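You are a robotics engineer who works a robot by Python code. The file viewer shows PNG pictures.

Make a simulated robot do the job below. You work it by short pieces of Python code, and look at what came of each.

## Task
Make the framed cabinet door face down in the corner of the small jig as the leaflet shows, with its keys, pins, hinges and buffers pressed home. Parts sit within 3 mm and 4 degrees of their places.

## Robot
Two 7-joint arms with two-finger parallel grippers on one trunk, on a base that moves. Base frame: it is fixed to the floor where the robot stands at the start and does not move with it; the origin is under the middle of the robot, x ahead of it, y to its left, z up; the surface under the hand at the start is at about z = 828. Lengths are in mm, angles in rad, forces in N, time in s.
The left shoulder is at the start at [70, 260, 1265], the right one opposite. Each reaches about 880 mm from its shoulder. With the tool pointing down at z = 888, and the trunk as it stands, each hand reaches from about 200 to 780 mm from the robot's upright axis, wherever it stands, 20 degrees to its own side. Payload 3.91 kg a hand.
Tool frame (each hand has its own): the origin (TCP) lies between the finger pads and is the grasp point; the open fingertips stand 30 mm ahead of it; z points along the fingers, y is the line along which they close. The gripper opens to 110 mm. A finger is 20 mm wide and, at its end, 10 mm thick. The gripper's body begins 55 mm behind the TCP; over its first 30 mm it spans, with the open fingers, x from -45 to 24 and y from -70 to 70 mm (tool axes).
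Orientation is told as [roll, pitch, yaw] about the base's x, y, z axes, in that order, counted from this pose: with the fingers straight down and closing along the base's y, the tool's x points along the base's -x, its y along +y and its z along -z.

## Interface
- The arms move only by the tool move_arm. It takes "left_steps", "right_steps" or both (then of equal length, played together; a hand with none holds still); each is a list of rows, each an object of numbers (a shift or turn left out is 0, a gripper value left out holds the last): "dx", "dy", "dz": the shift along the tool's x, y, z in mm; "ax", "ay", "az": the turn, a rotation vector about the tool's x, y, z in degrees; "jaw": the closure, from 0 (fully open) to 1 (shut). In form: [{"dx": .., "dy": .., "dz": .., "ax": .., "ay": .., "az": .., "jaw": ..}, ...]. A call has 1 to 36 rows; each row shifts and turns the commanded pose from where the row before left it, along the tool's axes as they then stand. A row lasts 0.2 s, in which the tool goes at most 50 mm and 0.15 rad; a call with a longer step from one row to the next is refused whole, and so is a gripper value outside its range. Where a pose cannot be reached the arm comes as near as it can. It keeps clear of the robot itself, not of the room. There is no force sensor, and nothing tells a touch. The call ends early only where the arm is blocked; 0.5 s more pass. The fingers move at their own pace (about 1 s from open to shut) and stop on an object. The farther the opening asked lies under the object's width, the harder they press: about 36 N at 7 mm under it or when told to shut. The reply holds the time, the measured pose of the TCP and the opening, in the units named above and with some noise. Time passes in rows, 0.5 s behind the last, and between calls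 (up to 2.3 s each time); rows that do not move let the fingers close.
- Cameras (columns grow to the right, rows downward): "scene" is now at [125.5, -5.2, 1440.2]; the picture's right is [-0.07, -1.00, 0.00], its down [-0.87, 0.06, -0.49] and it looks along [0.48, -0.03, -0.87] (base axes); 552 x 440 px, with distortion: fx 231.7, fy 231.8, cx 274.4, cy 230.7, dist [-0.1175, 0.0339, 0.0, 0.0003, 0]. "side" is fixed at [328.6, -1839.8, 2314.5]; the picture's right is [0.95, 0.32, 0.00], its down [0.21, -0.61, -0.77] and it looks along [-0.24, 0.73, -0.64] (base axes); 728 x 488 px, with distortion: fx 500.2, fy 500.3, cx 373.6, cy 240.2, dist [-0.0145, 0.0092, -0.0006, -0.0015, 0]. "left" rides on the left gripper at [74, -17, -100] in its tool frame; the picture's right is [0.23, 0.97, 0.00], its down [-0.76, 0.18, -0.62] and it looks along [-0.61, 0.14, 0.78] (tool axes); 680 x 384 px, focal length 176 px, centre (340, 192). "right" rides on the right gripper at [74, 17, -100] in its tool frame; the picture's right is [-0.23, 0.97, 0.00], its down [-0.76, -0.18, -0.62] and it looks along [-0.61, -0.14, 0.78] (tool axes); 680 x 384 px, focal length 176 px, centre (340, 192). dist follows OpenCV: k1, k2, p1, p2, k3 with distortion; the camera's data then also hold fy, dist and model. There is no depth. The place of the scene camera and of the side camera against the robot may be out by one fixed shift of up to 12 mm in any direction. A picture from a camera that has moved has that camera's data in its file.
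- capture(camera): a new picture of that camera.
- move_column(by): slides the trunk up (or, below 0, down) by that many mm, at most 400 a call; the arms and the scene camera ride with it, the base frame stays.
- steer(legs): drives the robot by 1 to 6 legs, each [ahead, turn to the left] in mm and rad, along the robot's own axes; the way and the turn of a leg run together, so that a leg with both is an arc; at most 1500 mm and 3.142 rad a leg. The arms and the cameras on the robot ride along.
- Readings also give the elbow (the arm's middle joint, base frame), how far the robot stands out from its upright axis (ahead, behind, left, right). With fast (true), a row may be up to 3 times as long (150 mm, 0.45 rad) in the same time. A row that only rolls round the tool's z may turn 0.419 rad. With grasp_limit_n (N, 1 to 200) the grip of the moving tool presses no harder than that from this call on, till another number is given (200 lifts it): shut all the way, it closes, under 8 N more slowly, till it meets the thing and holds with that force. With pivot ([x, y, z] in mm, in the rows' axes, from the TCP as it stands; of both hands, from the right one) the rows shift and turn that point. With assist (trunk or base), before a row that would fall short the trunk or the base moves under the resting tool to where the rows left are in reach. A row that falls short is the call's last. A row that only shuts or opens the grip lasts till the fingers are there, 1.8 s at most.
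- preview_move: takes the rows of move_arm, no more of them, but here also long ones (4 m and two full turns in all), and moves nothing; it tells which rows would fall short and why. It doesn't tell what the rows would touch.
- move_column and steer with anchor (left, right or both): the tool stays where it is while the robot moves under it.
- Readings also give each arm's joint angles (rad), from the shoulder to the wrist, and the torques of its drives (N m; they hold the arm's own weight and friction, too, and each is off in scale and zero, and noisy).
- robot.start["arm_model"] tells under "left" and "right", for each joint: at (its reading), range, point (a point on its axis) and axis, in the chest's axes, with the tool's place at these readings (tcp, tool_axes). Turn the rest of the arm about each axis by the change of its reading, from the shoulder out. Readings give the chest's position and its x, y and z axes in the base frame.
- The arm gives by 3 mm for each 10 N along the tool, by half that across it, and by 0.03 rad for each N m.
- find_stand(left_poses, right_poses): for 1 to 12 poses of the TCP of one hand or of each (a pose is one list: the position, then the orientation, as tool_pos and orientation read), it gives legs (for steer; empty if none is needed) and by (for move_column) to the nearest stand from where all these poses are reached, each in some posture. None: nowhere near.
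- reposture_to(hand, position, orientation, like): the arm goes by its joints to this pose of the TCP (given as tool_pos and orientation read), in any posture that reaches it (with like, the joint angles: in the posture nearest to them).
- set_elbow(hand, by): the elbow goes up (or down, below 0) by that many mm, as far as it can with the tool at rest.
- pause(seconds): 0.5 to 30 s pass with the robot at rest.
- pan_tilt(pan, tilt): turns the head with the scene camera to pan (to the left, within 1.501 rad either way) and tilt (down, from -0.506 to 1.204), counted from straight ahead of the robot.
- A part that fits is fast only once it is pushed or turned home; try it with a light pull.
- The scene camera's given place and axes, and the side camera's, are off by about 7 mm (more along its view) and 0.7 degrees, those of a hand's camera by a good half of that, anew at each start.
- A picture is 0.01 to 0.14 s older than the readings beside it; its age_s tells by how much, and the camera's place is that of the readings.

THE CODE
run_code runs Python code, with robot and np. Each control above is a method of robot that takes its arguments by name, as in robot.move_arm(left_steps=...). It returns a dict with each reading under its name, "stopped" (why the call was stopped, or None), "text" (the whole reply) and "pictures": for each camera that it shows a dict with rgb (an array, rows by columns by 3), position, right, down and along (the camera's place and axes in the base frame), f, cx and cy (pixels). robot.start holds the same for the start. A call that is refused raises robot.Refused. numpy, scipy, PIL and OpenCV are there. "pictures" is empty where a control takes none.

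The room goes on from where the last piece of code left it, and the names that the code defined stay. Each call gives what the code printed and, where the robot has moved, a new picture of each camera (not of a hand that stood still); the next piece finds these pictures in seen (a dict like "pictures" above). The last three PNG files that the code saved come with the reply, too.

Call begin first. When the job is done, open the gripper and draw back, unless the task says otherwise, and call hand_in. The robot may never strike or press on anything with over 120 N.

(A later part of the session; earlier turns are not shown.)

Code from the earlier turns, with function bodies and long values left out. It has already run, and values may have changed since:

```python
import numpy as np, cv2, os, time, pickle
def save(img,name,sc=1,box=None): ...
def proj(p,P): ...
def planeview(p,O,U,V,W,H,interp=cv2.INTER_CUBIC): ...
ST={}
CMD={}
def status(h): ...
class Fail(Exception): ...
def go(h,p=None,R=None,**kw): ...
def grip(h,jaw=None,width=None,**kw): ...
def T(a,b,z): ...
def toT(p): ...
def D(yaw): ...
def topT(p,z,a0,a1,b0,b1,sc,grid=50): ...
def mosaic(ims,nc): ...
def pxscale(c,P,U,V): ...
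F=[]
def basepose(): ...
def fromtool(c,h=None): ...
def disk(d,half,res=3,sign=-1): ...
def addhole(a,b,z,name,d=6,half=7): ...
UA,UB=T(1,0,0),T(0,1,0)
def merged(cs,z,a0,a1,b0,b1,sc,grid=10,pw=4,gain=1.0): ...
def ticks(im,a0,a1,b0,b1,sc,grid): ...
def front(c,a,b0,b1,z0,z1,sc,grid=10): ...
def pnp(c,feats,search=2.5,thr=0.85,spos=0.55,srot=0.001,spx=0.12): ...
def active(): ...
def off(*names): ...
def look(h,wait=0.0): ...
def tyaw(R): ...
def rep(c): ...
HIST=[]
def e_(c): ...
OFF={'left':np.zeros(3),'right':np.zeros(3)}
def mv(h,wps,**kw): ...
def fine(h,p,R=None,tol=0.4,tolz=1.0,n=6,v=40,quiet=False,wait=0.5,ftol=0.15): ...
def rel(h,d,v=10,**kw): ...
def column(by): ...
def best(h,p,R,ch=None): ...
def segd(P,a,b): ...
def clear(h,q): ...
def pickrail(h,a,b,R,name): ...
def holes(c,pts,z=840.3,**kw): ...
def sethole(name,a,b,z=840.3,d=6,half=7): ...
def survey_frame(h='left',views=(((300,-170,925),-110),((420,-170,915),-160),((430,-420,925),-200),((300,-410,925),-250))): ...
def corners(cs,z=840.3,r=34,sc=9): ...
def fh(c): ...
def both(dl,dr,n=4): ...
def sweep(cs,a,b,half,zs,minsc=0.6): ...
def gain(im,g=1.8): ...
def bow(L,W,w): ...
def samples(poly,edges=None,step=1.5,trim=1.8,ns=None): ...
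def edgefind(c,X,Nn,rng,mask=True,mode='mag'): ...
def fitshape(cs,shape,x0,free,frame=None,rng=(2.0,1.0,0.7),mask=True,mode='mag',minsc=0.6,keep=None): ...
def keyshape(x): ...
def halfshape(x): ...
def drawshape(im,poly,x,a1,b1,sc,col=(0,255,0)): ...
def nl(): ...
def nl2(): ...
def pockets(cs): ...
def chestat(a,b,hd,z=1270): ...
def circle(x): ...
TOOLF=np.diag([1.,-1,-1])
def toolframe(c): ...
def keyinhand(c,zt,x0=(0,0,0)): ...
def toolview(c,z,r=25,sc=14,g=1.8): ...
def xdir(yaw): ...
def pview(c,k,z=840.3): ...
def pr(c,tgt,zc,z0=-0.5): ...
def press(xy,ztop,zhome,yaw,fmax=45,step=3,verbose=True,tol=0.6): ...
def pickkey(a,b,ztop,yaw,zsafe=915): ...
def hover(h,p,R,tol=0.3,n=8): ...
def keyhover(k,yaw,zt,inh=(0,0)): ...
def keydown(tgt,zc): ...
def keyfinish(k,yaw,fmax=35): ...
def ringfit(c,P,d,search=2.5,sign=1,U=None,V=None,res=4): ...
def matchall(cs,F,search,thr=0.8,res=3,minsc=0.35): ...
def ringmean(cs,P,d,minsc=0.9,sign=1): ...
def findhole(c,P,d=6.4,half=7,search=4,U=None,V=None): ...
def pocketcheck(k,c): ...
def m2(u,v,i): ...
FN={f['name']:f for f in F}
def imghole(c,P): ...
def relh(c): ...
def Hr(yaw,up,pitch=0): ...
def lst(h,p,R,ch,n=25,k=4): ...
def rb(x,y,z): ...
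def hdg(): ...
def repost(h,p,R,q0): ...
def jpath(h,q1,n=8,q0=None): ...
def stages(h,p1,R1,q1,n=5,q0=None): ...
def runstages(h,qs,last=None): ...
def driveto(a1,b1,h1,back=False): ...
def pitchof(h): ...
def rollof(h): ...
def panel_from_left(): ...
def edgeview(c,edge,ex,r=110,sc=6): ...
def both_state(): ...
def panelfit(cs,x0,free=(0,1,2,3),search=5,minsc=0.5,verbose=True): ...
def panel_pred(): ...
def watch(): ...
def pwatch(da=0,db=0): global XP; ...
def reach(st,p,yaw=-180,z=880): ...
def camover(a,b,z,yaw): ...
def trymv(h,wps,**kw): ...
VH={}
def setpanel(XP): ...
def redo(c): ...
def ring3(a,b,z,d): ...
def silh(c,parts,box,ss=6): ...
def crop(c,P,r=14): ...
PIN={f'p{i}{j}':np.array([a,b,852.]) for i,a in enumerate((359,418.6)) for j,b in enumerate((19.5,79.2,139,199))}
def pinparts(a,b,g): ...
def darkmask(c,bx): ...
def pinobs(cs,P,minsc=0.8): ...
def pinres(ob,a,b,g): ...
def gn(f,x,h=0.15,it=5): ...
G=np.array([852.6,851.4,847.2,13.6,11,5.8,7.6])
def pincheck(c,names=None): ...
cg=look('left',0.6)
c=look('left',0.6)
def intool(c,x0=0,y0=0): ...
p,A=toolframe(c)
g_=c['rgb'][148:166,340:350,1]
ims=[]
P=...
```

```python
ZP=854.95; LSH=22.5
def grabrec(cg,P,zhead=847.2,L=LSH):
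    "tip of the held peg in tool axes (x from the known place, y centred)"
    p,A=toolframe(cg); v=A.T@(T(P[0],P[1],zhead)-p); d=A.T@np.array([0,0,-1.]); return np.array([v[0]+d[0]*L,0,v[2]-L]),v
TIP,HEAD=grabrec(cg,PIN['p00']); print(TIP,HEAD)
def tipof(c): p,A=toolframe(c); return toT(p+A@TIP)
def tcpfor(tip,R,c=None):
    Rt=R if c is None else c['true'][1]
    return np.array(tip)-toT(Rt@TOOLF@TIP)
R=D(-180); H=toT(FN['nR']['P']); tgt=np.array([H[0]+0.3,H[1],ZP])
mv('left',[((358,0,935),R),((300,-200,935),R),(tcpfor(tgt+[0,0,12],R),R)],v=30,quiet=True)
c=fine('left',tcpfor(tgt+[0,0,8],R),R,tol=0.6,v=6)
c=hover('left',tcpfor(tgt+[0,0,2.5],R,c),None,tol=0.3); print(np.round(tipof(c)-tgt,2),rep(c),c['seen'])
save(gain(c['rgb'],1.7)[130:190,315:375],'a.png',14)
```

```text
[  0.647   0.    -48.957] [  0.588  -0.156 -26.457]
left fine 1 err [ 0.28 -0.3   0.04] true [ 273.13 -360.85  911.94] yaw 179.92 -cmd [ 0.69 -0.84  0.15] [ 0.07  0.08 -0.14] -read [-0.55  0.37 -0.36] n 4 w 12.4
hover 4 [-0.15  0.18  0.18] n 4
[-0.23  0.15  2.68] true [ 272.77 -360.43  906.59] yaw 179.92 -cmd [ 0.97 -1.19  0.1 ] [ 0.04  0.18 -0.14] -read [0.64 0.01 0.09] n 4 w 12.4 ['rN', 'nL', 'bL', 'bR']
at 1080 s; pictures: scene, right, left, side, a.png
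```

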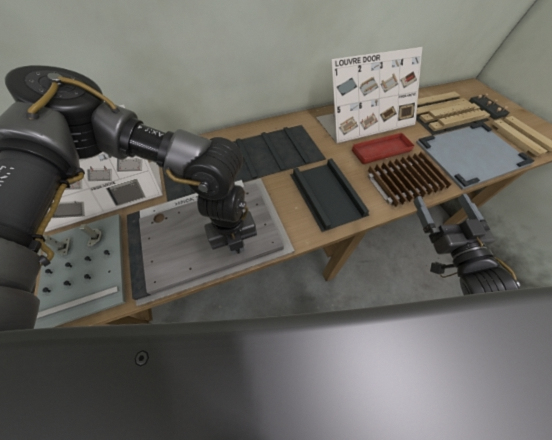

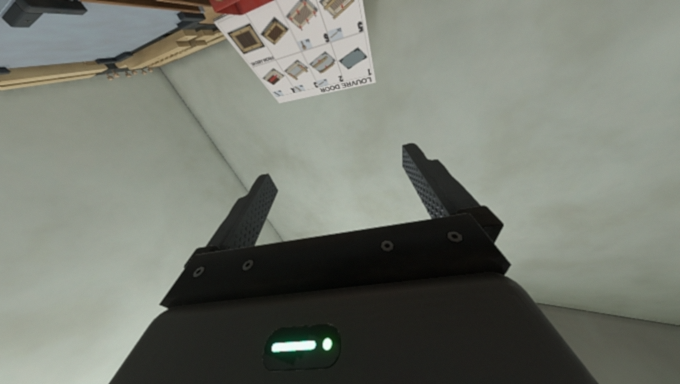

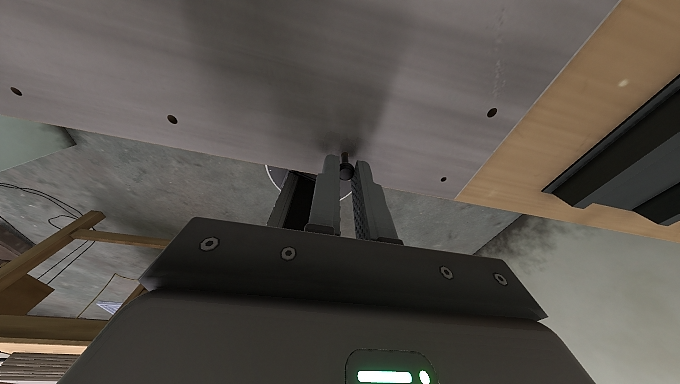

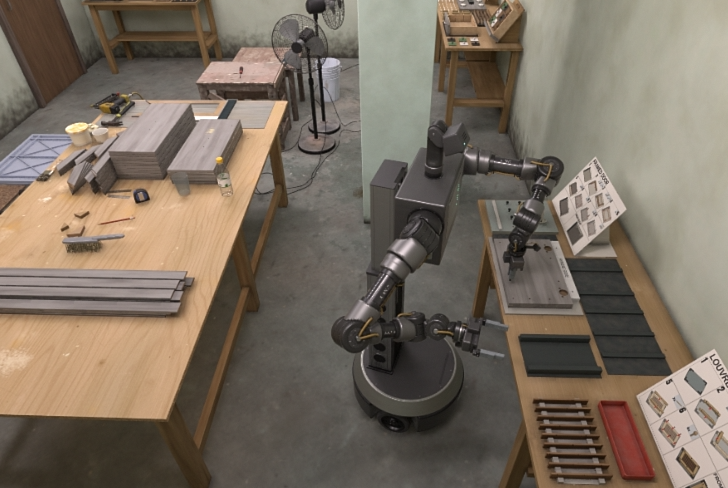

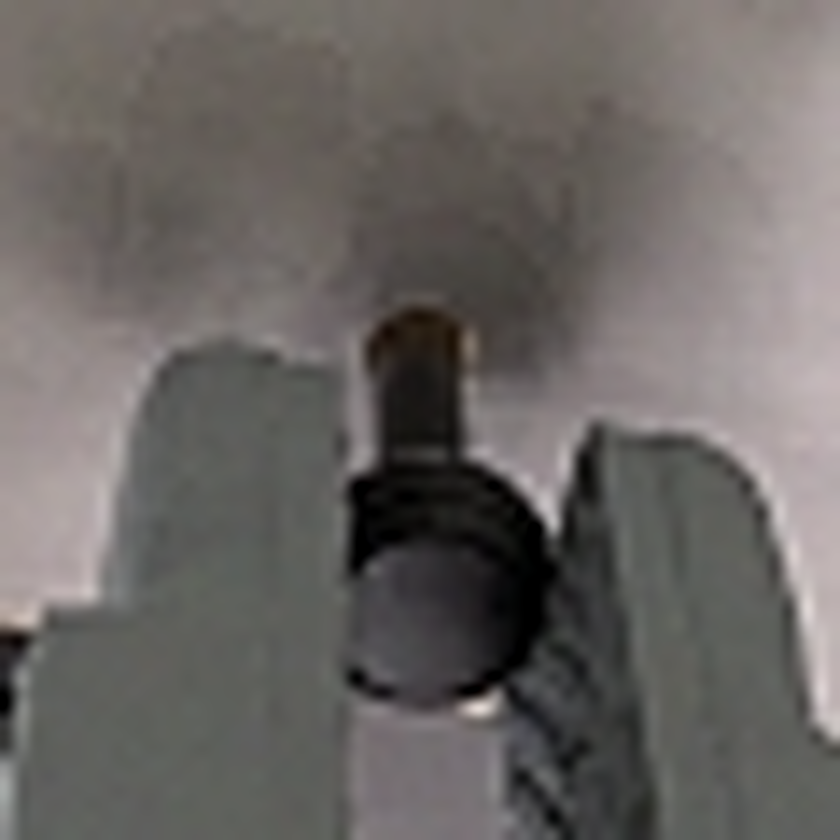

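```python
def descend(tgt,steps,fmax=8,lat=None,z0=None):
    z0=OFF['left'][2] if z0 is None else z0
    for i,s in enumerate(steps):
        d=(0,0) if lat is None else lat[i]
        rel('left',(d[0],d[1],-s),v=1.2,check=False); c=look('left',0.5); t=tipof(c)-tgt; f=(c['true'][0][2]-c['cmd'][0][2]-z0)/0.3
        print('  tip',np.round(t,2),'F %.0f'%f,'n',c['nobs'],'w',c['w'])
        if f>fmax: return c,False
    return c,True
c,ok=descend(tgt,[2,2,2,4,4,2,1.5,1.5,1.2],lat=[(0,0),(0,0),(0,0),(0.2,0),(0.2,0),(0.1,0),(0,0),(0,0),(0,0)])
print(ok,rep(c)); save(gain(c['rgb'],1.7)[130:190,315:375],'a.png',14)
```

```text
tip [-1.03  0.27  0.3 ] F -1 n 3 w 12.4
  tip [-0.51  0.42 -0.92] F 2 n 3 w 12.4
  tip [-0.21  0.53 -2.89] F 2 n 3 w 12.4
  tip [-0.39  0.43 -6.31] F 4 n 3 w 12.4
  tip [-0.4   0.51 -9.19] F 8 n 3 w 12.4
  tip [ -0.37   0.52 -11.49] F 7 n 3 w 12.4
  tip [ -0.37   0.53 -13.17] F 6 n 3 w 12.4
  tip [ -0.43   0.51 -13.83] F 9 n 3 w 12.4
False true [ 272.53 -359.89  890.08] yaw 179.91 -cmd [ 0.23 -0.65  2.59] [-0.17  0.12 -0.15] -read [ 0.57 -0.24  1.38] n 3 w 12.4
at 1090 s; pictures: scene, right, left, side, a.png
```

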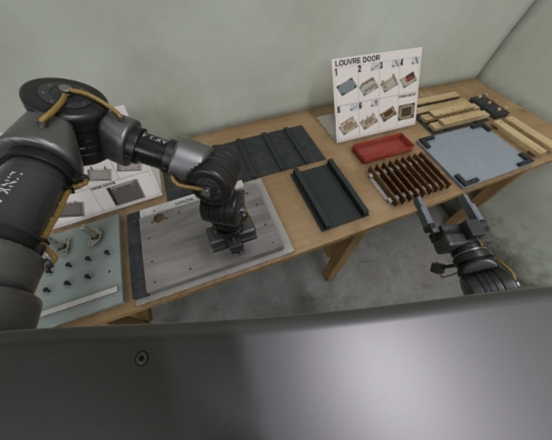

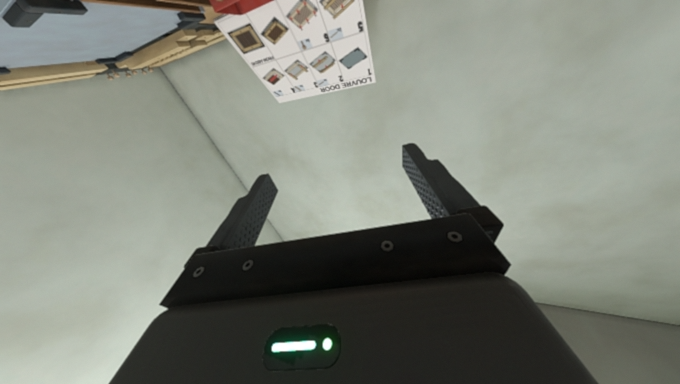

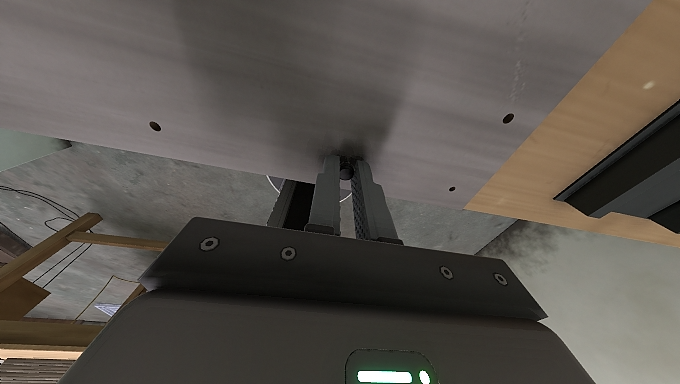

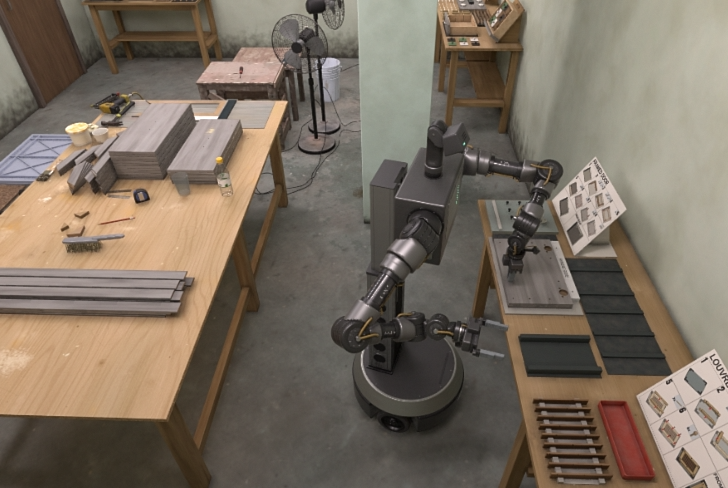

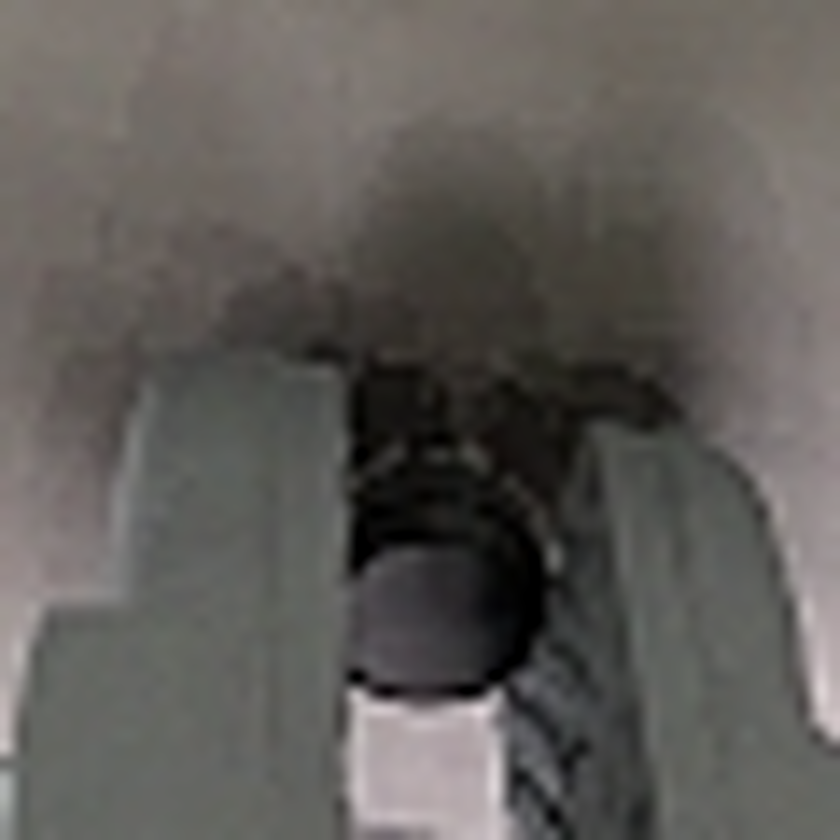

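```python
c,ok=descend(tgt,[0.3,1,1,1,1,1],fmax=22,lat=[(0.6,-0.5),(0,0),(0,0),(0,0),(0,0),(0,0)])
print(ok,rep(c)); save(gain(c['rgb'],1.7)[130:190,315:375],'a.png',14)
```

```text
tip [ -0.41   0.46 -14.08] F 9 n 3 w 12.4
  tip [ -0.44   0.53 -14.64] F 11 n 3 w 12.4
  tip [ -0.45   0.5  -14.88] F 13 n 3 w 12.4
  tip [ -0.41   0.48 -15.37] F 15 n 3 w 12.4
  tip [ -0.38   0.49 -15.53] F 18 n 3 w 12.4
  tip [ -0.37   0.42 -16.  ] F 19 n 3 w 12.4
True true [ 272.54 -360.07  887.9 ] yaw 179.93 -cmd [-0.36 -0.34  5.71] [-0.07  0.07 -0.13] -read [0.82 0.35 0.3 ] n 3 w 12.4
at 1096 s; pictures: scene, right, side, a.png
```

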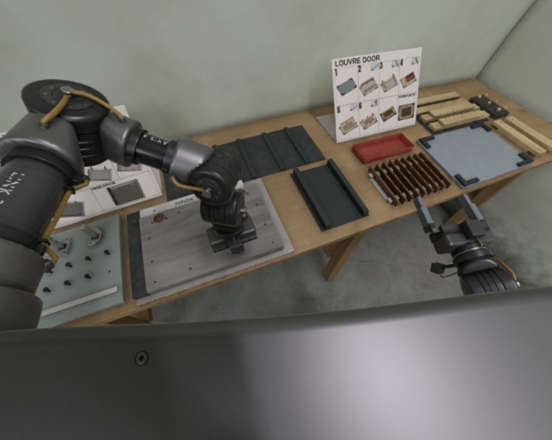

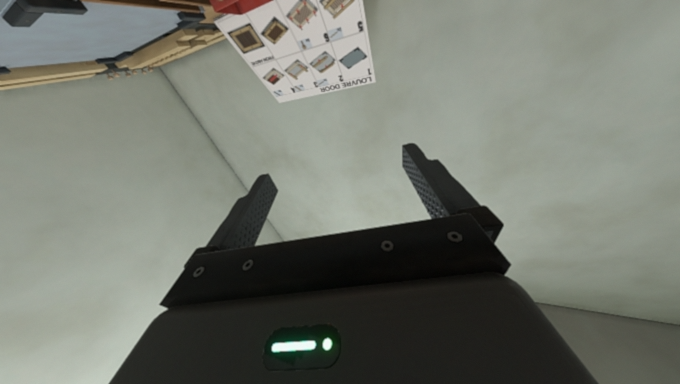

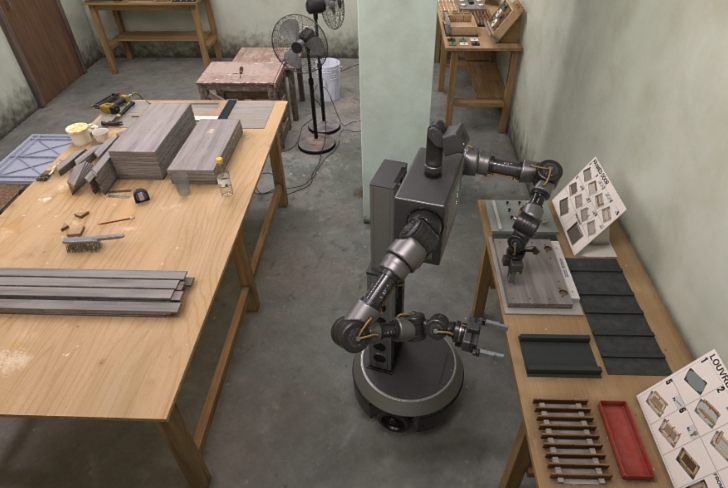

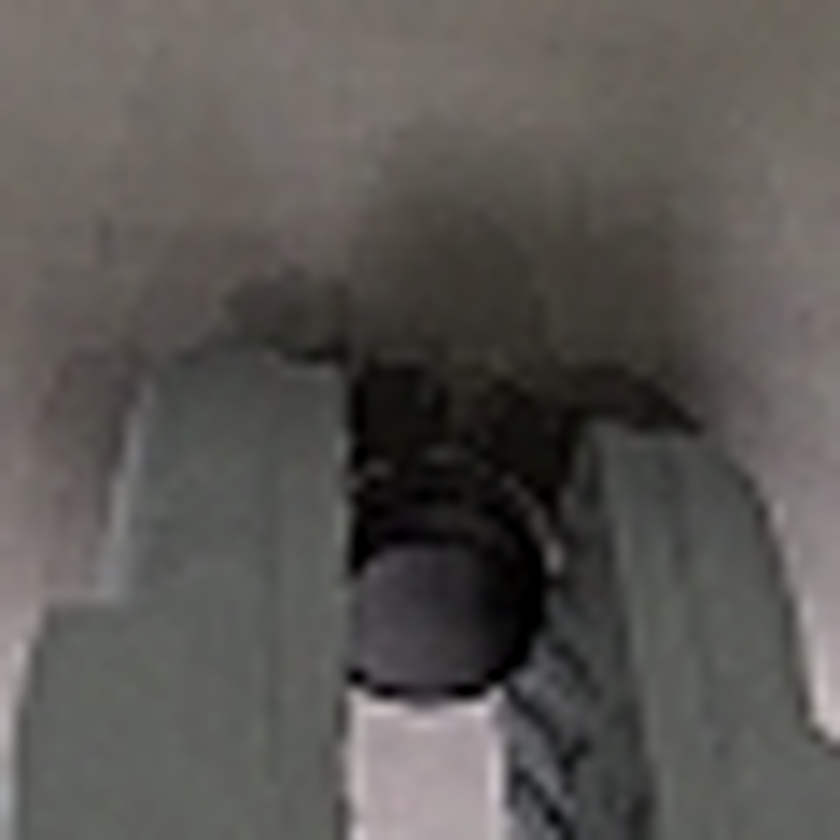

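```python
for i in range(6):
    c,ok=descend(tgt,[1.2],fmax=34)
    if not ok or tipof(c)[2]-tgt[2]<-18.1: break
print(ok,rep(c)); save(gain(c['rgb'],1.7)[130:190,315:375],'a.png',14)
```

```text
tip [ -0.31   0.49 -18.46] F 15 n 3 w 12.4
True true [ 272.69 -359.97  885.45] yaw 179.95 -cmd [-0.21 -0.23  4.46] [-0.1   0.18 -0.11] -read [ 0.4  -0.74  0.25] n 3 w 12.4
at 1097 s; pictures: scene, right, side, a.png
```

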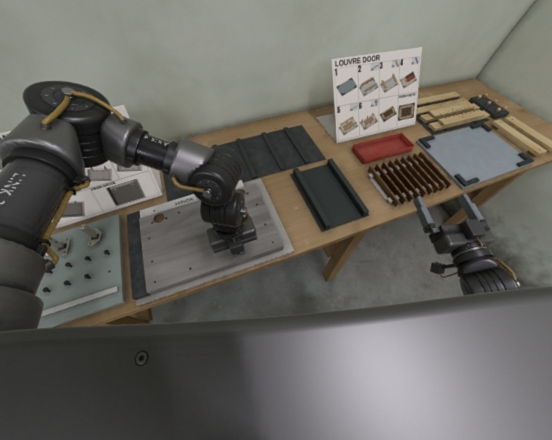

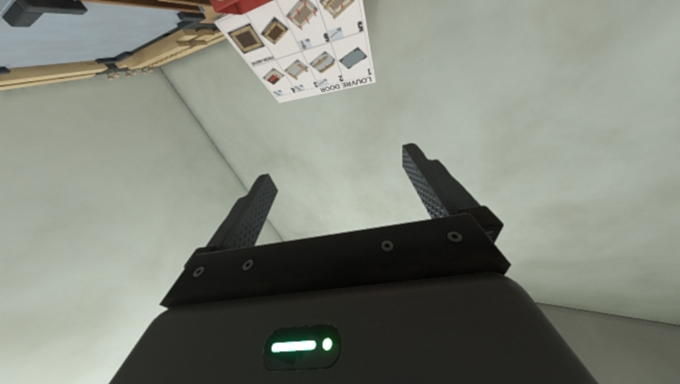

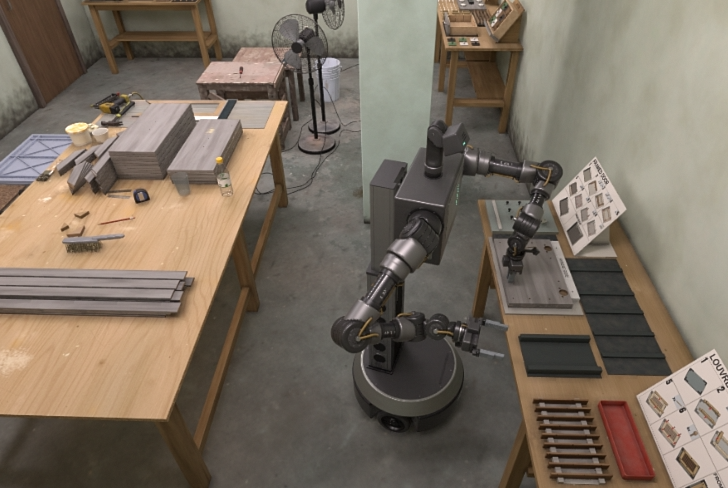

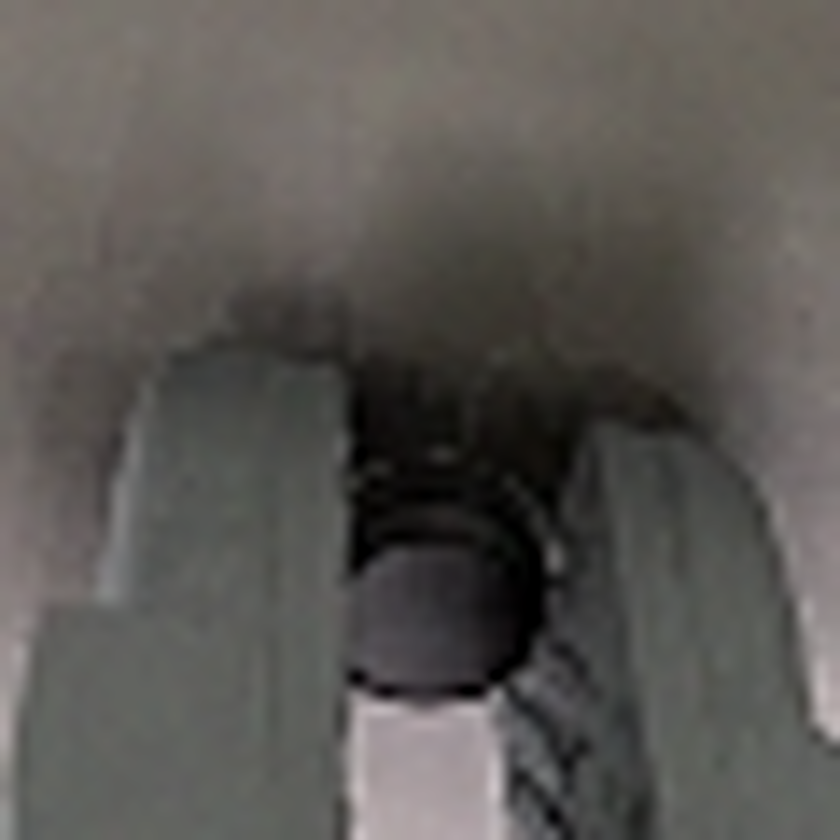

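```python
def letgo(c,width=24,up=16):
    e=c['true'][0][2]-c['cmd'][0][2]-OFF['left'][2]
    if e>0.5: rel('left',(0,0,e),v=2,check=False)
    grip('left',width=width,quiet=True); rel('left',(0,0,up),v=6,check=False)
letgo(c)
c=look('left',0.5); c_a=c
grip('left',1.0,quiet=True)
H=toT(FN['nR']['P'])
log=press(H[:2],864.6,860.4,-180,fmax=42,step=2)
grip('left',width=40,quiet=True); c=look('left',0.5)
save(np.hstack([gain(c_a['rgb'],1.7)[120:200,305:385],gain(c['rgb'],1.7)[120:200,305:385]]),'a.png',8)
```

```text
press (height over home, N): [(5.47, -2), (4.29, 1), (4.19, 7), (3.56, 12), (2.01, 14), (0.34, 15), (0.36, 21), (0.26, 28), (0.22, 34), (0.19, 41), (0.08, 47)] xy [-0.42 -0.06] n 3
at 1117 s; pictures: scene, right, left, side, a.png
```

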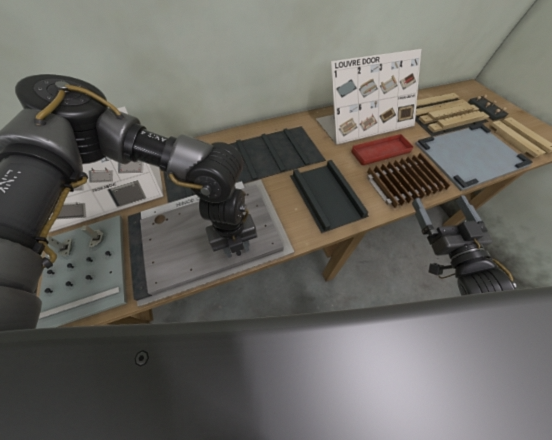

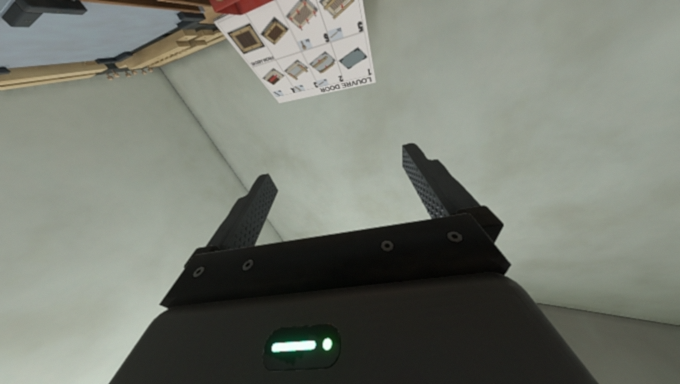

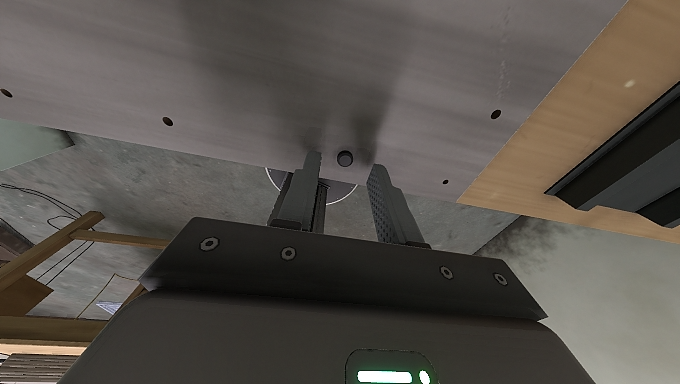

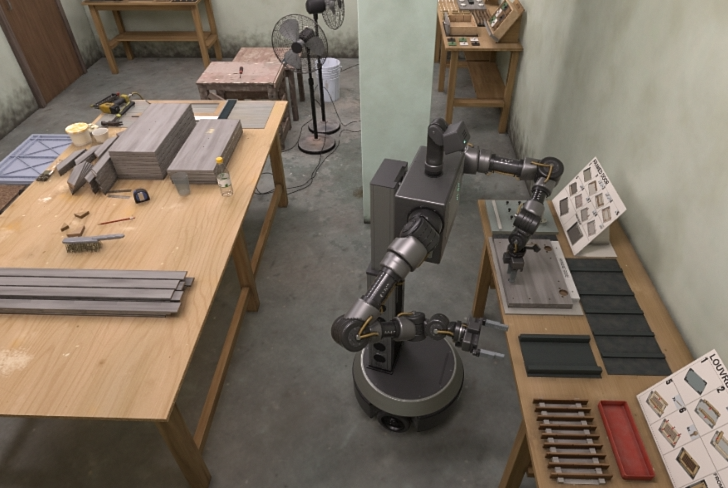

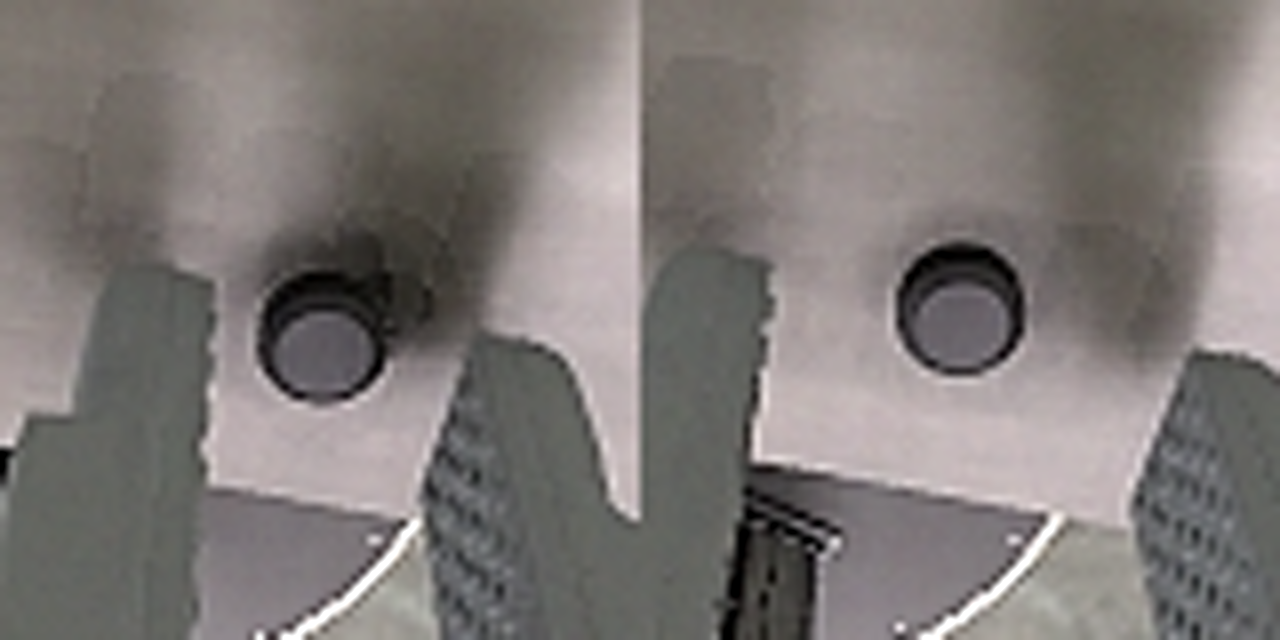

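```python
off('nR')
DONE={'nR':'p00'}
def trayhole(n):
    P=PIN[n]; sethole('t'+n,P[0],P[1],836.4,7.4); f=[f for f in F if f['name']=='t'+n][0]; f['ring']=7.4; FN['t'+n]=f
trayhole('p00')
def pickpin(n,yaw=-180):
    global TIP,HEAD
    P=PIN[n]; R=D(yaw); p0=toT(CMD['left'][0])
    mv('left',[((p0[0],p0[1],max(p0[2],935)),None),((min(p0[0],400),-60,940),R),((P[0],P[1],935),R),((P[0],P[1],900),R)],v=30,jaw=1-28/110,quiet=True)
    c=fine('left',(P[0],P[1],895),R,tol=0.7,v=10,quiet=True,ftol=0.4)
    chk=pincheck(c,[k for k in PIN if k not in DONE.values()]); print('pins seen',chk,'n',c['nobs'])
    mv('left',[((P[0],P[1],876),None)],v=6,quiet=True)
    c=hover('left',(P[0],P[1],874),None,tol=0.4)
    grip('left',1.0,quiet=True); cg=look('left',0.6); TIP,HEAD=grabrec(cg,P); print('grab w',cg['w'],'tip',np.round(TIP,2),'head',np.round(HEAD,2),cg['seen'] if cg['nobs'] else None)
    if not 11.5<cg['w']<13.6: raise Fail('grip width')
    rel('left',(0,0,6),v=2); rel('left',(0,0,55),v=10); c=look('left',0.5); trayhole(n); return c
def shaftcol(c):
    "sideways offset (mm) of the held shaft against the expected place"
    p,A=toolframe(c); out=[]
    for dz in (3,5,7):
        X=p+A@(TIP+[2.0,0,dz]); s=np.arange(-4.2,4.21,0.1); m=proj(c,X+s[:,None]*A[:,1]).astype(np.float32)
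        g=cv2.remap(c['rgb'][...,1].astype(np.float32),m[None,:,0],m[None,:,1],cv2.INTER_LINEAR)[0]; th=(g[35:50].mean()+min(g[:6].mean(),g[-6:].mean()))/2; k=np.where(g<th)[0]
        out.append(((s[k[0]]+s[k[-1]])/2,s[k[-1]]-s[k[0]]))
    return np.round(np.mean(out,0),2)
def placepin(hole,yaw=-180,aim=(0,0)):
    R=D(yaw); H=toT(FN[hole]['P']); tgt=np.array([H[0]+aim[0],H[1]+aim[1],ZP]); p0=toT(CMD['left'][0])
    mv('left',[((min(p0[0],400),-60,940),R),(tcpfor(tgt+[0,0,32],R),R),(tcpfor(tgt+[0,0,12],R),R)],v=30,quiet=True)
    c=fine('left',tcpfor(tgt+[0,0,8],R),R,tol=0.7,v=6,quiet=True,ftol=0.4); off(hole)
    c=hover('left',tcpfor(tgt+[0,0,1.5],R,c),None,tol=0.3); print('aim',np.round(tipof(c)-tgt,2),c['seen']); ca=c
    c,ok=descend(tgt,[2,2,2],fmax=9)
    if not ok: return ca,c,False
    for i in range(22):
        d=tgt[2]-tipof(c)[2]; dmax=-TIP[2]-30-0.8
        if d>dmax-0.6: break
        c,ok=descend(tgt,[min(4 if d<9 else 1.8,max(1.0,dmax-d))],fmax=32)
        if not ok: return ca,c,False
    return ca,c,True
def finishpin(c,hole,yaw=-180):
    zt=tipof(c)[2]+LSH+5.6; letgo(c); grip('left',1.0,quiet=True); H=toT(FN[hole]['P'])
    log=press(H[:2],zt,860.5,yaw,fmax=38,step=3); return log
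c=pickpin('p01'); print('shaft',shaftcol(c)); DONE['nL']='p01'
ca,c,ok=placepin('nL',aim=(0.1,0)); print(ok)
save(np.hstack([gain(x['rgb'],1.7)[130:190,315:375] for x in (ca,c)]),'a.png',10)
```

```text
pins seen {'p02': [0.14, -0.23], 'p03': [0.18, -0.22], 'p10': [0.05, 0.02], 'p11': [-0.03, -0.33], 'p12': [-0.03, -0.39]} n 4
hover 4 [ 0.01 -0.39 -0.33] n 4
grab w 12.5 tip [  0.16   0.   -49.96] head [  0.06   0.23 -27.46] ['knot', 'lF', 'lN', 'tp00']
shaft [0.9  4.87]
hover 7 [0.95 0.44 0.14] n 5
aim [0.96 0.43 1.64] ['bscrewnear', 'lN', 'rN', 'bL', 'bR']
  tip [1.06 0.26 0.21] F 1 n 5 w 12.5
  tip [ 0.66  0.08 -1.57] F 2 n 5 w 12.5
  tip [ 0.62 -0.03 -3.68] F 2 n 5 w 12.5
  tip [ 0.67 -0.23 -6.13] F 7 n 5 w 12.5
  tip [  0.63  -0.14 -10.51] F 6 n 5 w 12.5
  tip [  0.63  -0.   -11.9 ] F 7 n 5 w 12.5
  tip [  0.66  -0.26 -13.82] F 7 n 5 w 12.5
  tip [  0.59  -0.29 -14.13] F 12 n 3 w 12.5
  tip [  0.68  -0.17 -15.13] F 14 n 4 w 12.5
  tip [  0.65  -0.17 -15.83] F 18 n 5 w 12.5
  tip [  0.64  -0.21 -16.48] F 22 n 4 w 12.5
  tip [  0.67  -0.16 -20.06] F 16 n 4 w 12.5
True
at 1161 s; pictures: scene, right, left, side, a.png
```

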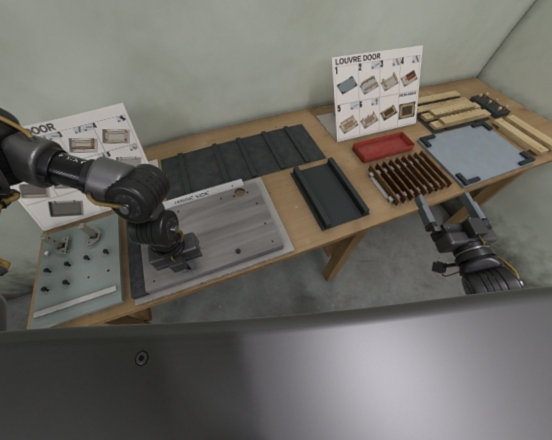

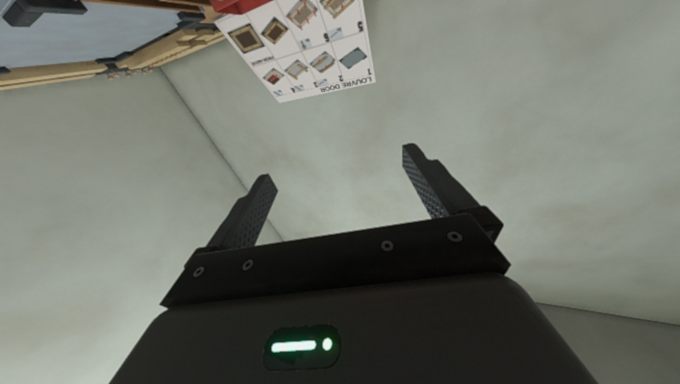

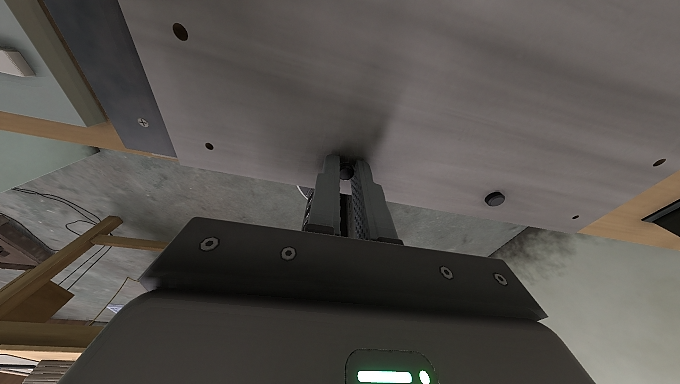

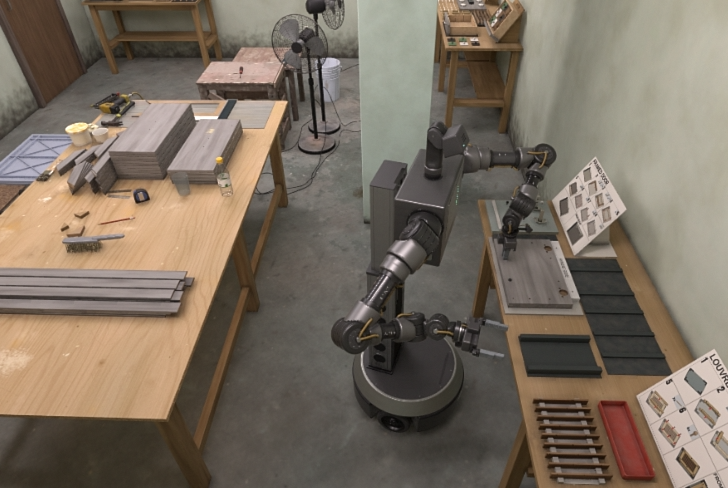

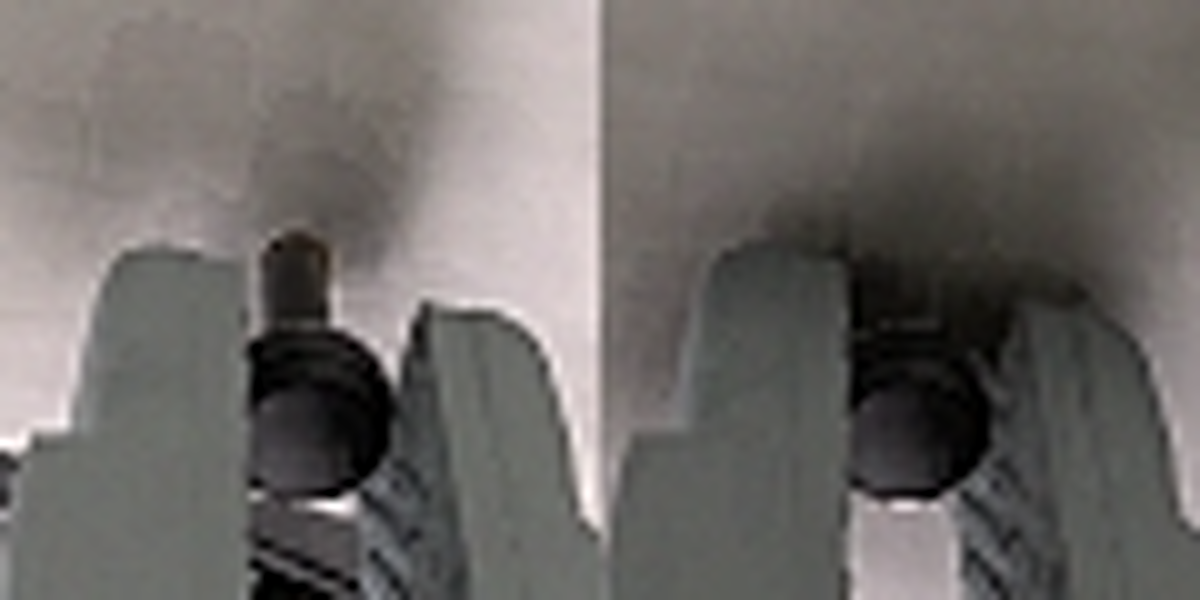

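```python
log=finishpin(c,'nL'); print(toT(ST['chest position']),hdg(),status('left'))
```

```text
press (height over home, N): [(3.07, 0), (2.93, 10), (1.1, 14), (0.12, 21), (0.03, 30), (-0.05, 40)] xy [0.15 0.55] n 5
[-123.56  -321.718 1258.8  ] -16.450500079891196 left t=1173.8 pos [ 325.1 -131.8  902.5] ori [   0.1   -0.1 -163.3] w 0.0 err [-1.   0.3  0.7] rot [-0.1  0.1 -0.1] q [1.609, 0.497, -2.07, 2.347, -1.189, -0.304, 0.496]
at 1174 s; pictures: scene, right, left, side
```

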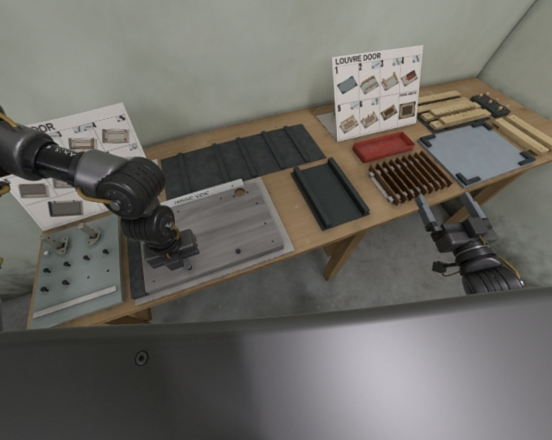

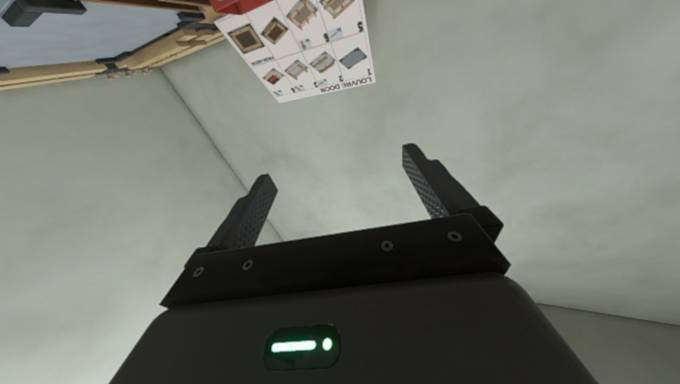

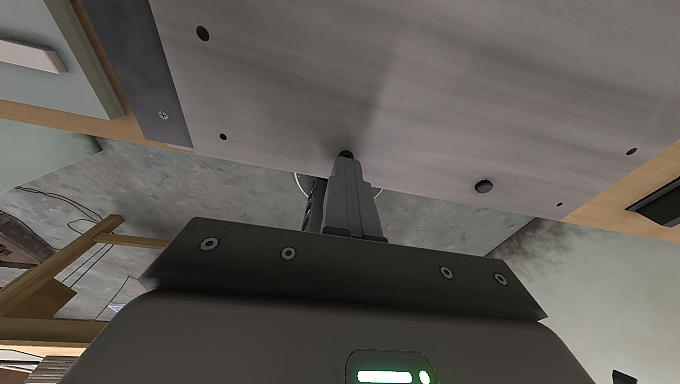

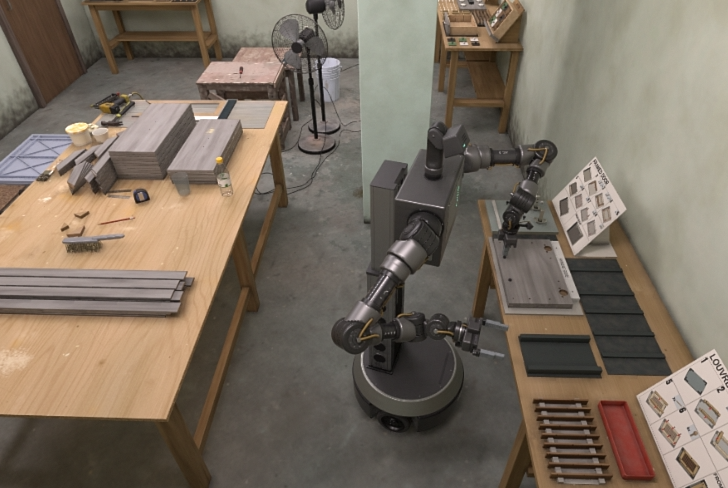

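```python
rec=[c for c in HIST[-75:] if c['hand']=='left' and c['t']>1116 and c['nobs']>=4]
H=toT(FN['nR']['P'])
for d in (10.0,10.6):
  out=[]
  for c in rec:
    if pxscale(c,T(H[0],H[1],860.5),UA,UB)<0.5: continue
    r=ringfit(c,T(H[0],H[1],860.5),d,2.5,-1)
    if r: out.append(np.r_[toT(r[0])[:2]-H[:2],r[1],pxscale(c,T(H[0],H[1],860.5),UA,UB)])
  print(d,np.round(out[::4],2).tolist())
```

```text
10.0 [[1.39, 3.03, 0.52, 0.66], [1.25, 2.85, 0.51, 0.67], [1.31, 3.07, 0.51, 0.67], [1.54, 3.27, 0.49, 0.67], [1.41, 3.24, 0.48, 0.68], [1.5, 3.25, 0.47, 0.68]]
10.6 [[1.4, 2.53, 0.59, 0.66], [1.43, 2.39, 0.55, 0.67], [1.4, 2.59, 0.57, 0.67], [1.56, 2.78, 0.55, 0.67], [1.64, 3.04, 0.54, 0.68], [1.57, 2.6, 0.53, 0.68], [1.54, 2.73, 0.5, 0.69]]
at 1174 s; pictures: none, as the robot has not moved
```

```python
def hover(h,p,R,tol=0.3,n=10):
    p=np.array(p,float); offs=[]
    mv(h,[(p,R)],v=4,quiet=True)
    for i in range(n):
        c=look(h,0.5); e=toT(c['true'][0])-p; offs.append(c['true'][0]-CMD[h][0]); OFF[h]=np.mean(offs,0)
        if np.hypot(*e[:2])<tol*(1+0.12*i) and abs(e[2])<0.8: break
        if i<n-1: go(h,T(*p)-OFF[h]-0.35*T(*e),quiet=True,check=False)
    print('hover',i,np.round(e,2),'n',c['nobs']); return c
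def descend(tgt,steps,fmax=8,lat=None,z0=None):
    z0=OFF['left'][2] if z0 is None else z0
    for i,s in enumerate(steps):
        d=(0,0) if lat is None else lat[i]
        rel('left',(d[0],d[1],-s),v=1.2,check=False); c=look('left',0.5); t=tipof(c)-tgt; f=(c['true'][0][2]-c['cmd'][0][2]-z0)/0.3
        print('(%.1f %.1f | %.1f mm %.0f N)'%(t[0],t[1],-t[2],f),end=' ')
        if f>fmax: return c,False
    return c,True
def dopin(pin,hole,yaw=-180,aim=(0,0),yp=-180):
    print('==',pin,hole); c=pickpin(pin,yp); print('shaft',shaftcol(c)); DONE[hole]=pin
    ca,c,ok=placepin(hole,yaw,aim); print(ok)
    ims=[gain(x['rgb'],1.7)[130:190,315:375] for x in (ca,c)]
    if not ok: save(np.hstack(ims),'a.png',10); raise Fail('pin stuck')
    finishpin(c,hole,yaw); return ims
i1=dopin('p02','rN',-115,(0.1,0))
i2=dopin('p03','rF',-115,(0.1,0))
save(np.hstack(i1+i2),'a.png',5)
```

```text
== p02 rN
pins seen {'p03': [0.02, -0.22], 'p10': [-0.08, -0.22], 'p11': [-0.02, -0.06], 'p12': [-0.06, -0.32], 'p13': [-0.07, -0.41]} n 5
hover 2 [ 0.38 -0.31  0.67] n 3
grab w 12.4 tip [ -0.3    0.   -49.84] head [ -0.35   0.32 -27.34] ['lN', 'tp00', 'tp01']
shaft [0.33 5.13]
hover 3 [-0.29  0.23  0.26] n 5
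aim [-0.3   0.23  1.76] ['wscrewR', 'rF', 'bR', 'dR2', 'dR1']
(-0.5 -0.1 | 0.7 mm -0 N) (0.1 0.6 | 3.1 mm -2 N) (-0.6 0.3 | 4.6 mm -0 N) (-0.2 0.0 | 7.4 mm 4 N) (-0.1 -0.0 | 10.7 mm 6 N) (-0.1 -0.1 | 12.4 mm 6 N) (-0.2 -0.1 | 13.7 mm 8 N) (-0.2 -0.2 | 14.6 mm 11 N) (-0.2 -0.3 | 15.3 mm 15 N) (-0.3 -0.3 | 15.8 mm 19 N) (-0.4 -0.3 | 16.3 mm 24 N) (-0.3 -0.2 | 19.9 mm 18 N) True
press (height over home, N): [(2.86, 0), (2.66, 9), (0.35, 12), (0.14, 21), (-0.01, 30), (0.03, 41)] xy [-0.58  0.09] n 3
== p03 rF
pins seen {'p10': [0.02, -0.39], 'p11': [0.07, -0.39], 'p12': [0.14, -0.19], 'p13': [0.11, -0.46]} n 5
hover 2 [-0.09 -0.33 -0.7 ] n 5
grab w 12.6 tip [  0.19   0.   -48.52] head [  0.11   0.2  -26.02] ['h2near', 'lN', 'tp00', 'tp01', 'tp02']
shaft [0.23 5.  ]
hover 2 [ 0.07 -0.15 -0.35] n 4
aim [ 0.05 -0.15  1.15] ['wscrewR', 'bR', 'dR2', 'dR1']
(0.1 -0.4 | 0.0 mm 2 N) (0.1 -0.4 | 2.5 mm 0 N) (0.0 -0.4 | 3.8 mm 2 N) (-0.3 -0.1 | 7.1 mm 5 N) (-0.3 -0.2 | 10.9 mm 5 N) (-0.3 -0.2 | 12.2 mm 7 N) (-0.3 -0.2 | 13.6 mm 8 N) (-0.3 -0.2 | 14.6 mm 11 N) (-0.3 -0.2 | 15.3 mm 15 N) (-0.3 -0.2 | 15.8 mm 19 N) (-0.3 -0.3 | 16.3 mm 24 N) (-0.3 -0.2 | 18.7 mm 20 N) True
press (height over home, N): [(4.24, -1), (4.18, 9), (3.73, 17), (1.32, 19), (0.13, 25), (0.06, 35), (-0.04, 45)] xy [0.81 0.32] n 4
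at 1290 s; pictures: scene, right, left, side, a.png
```

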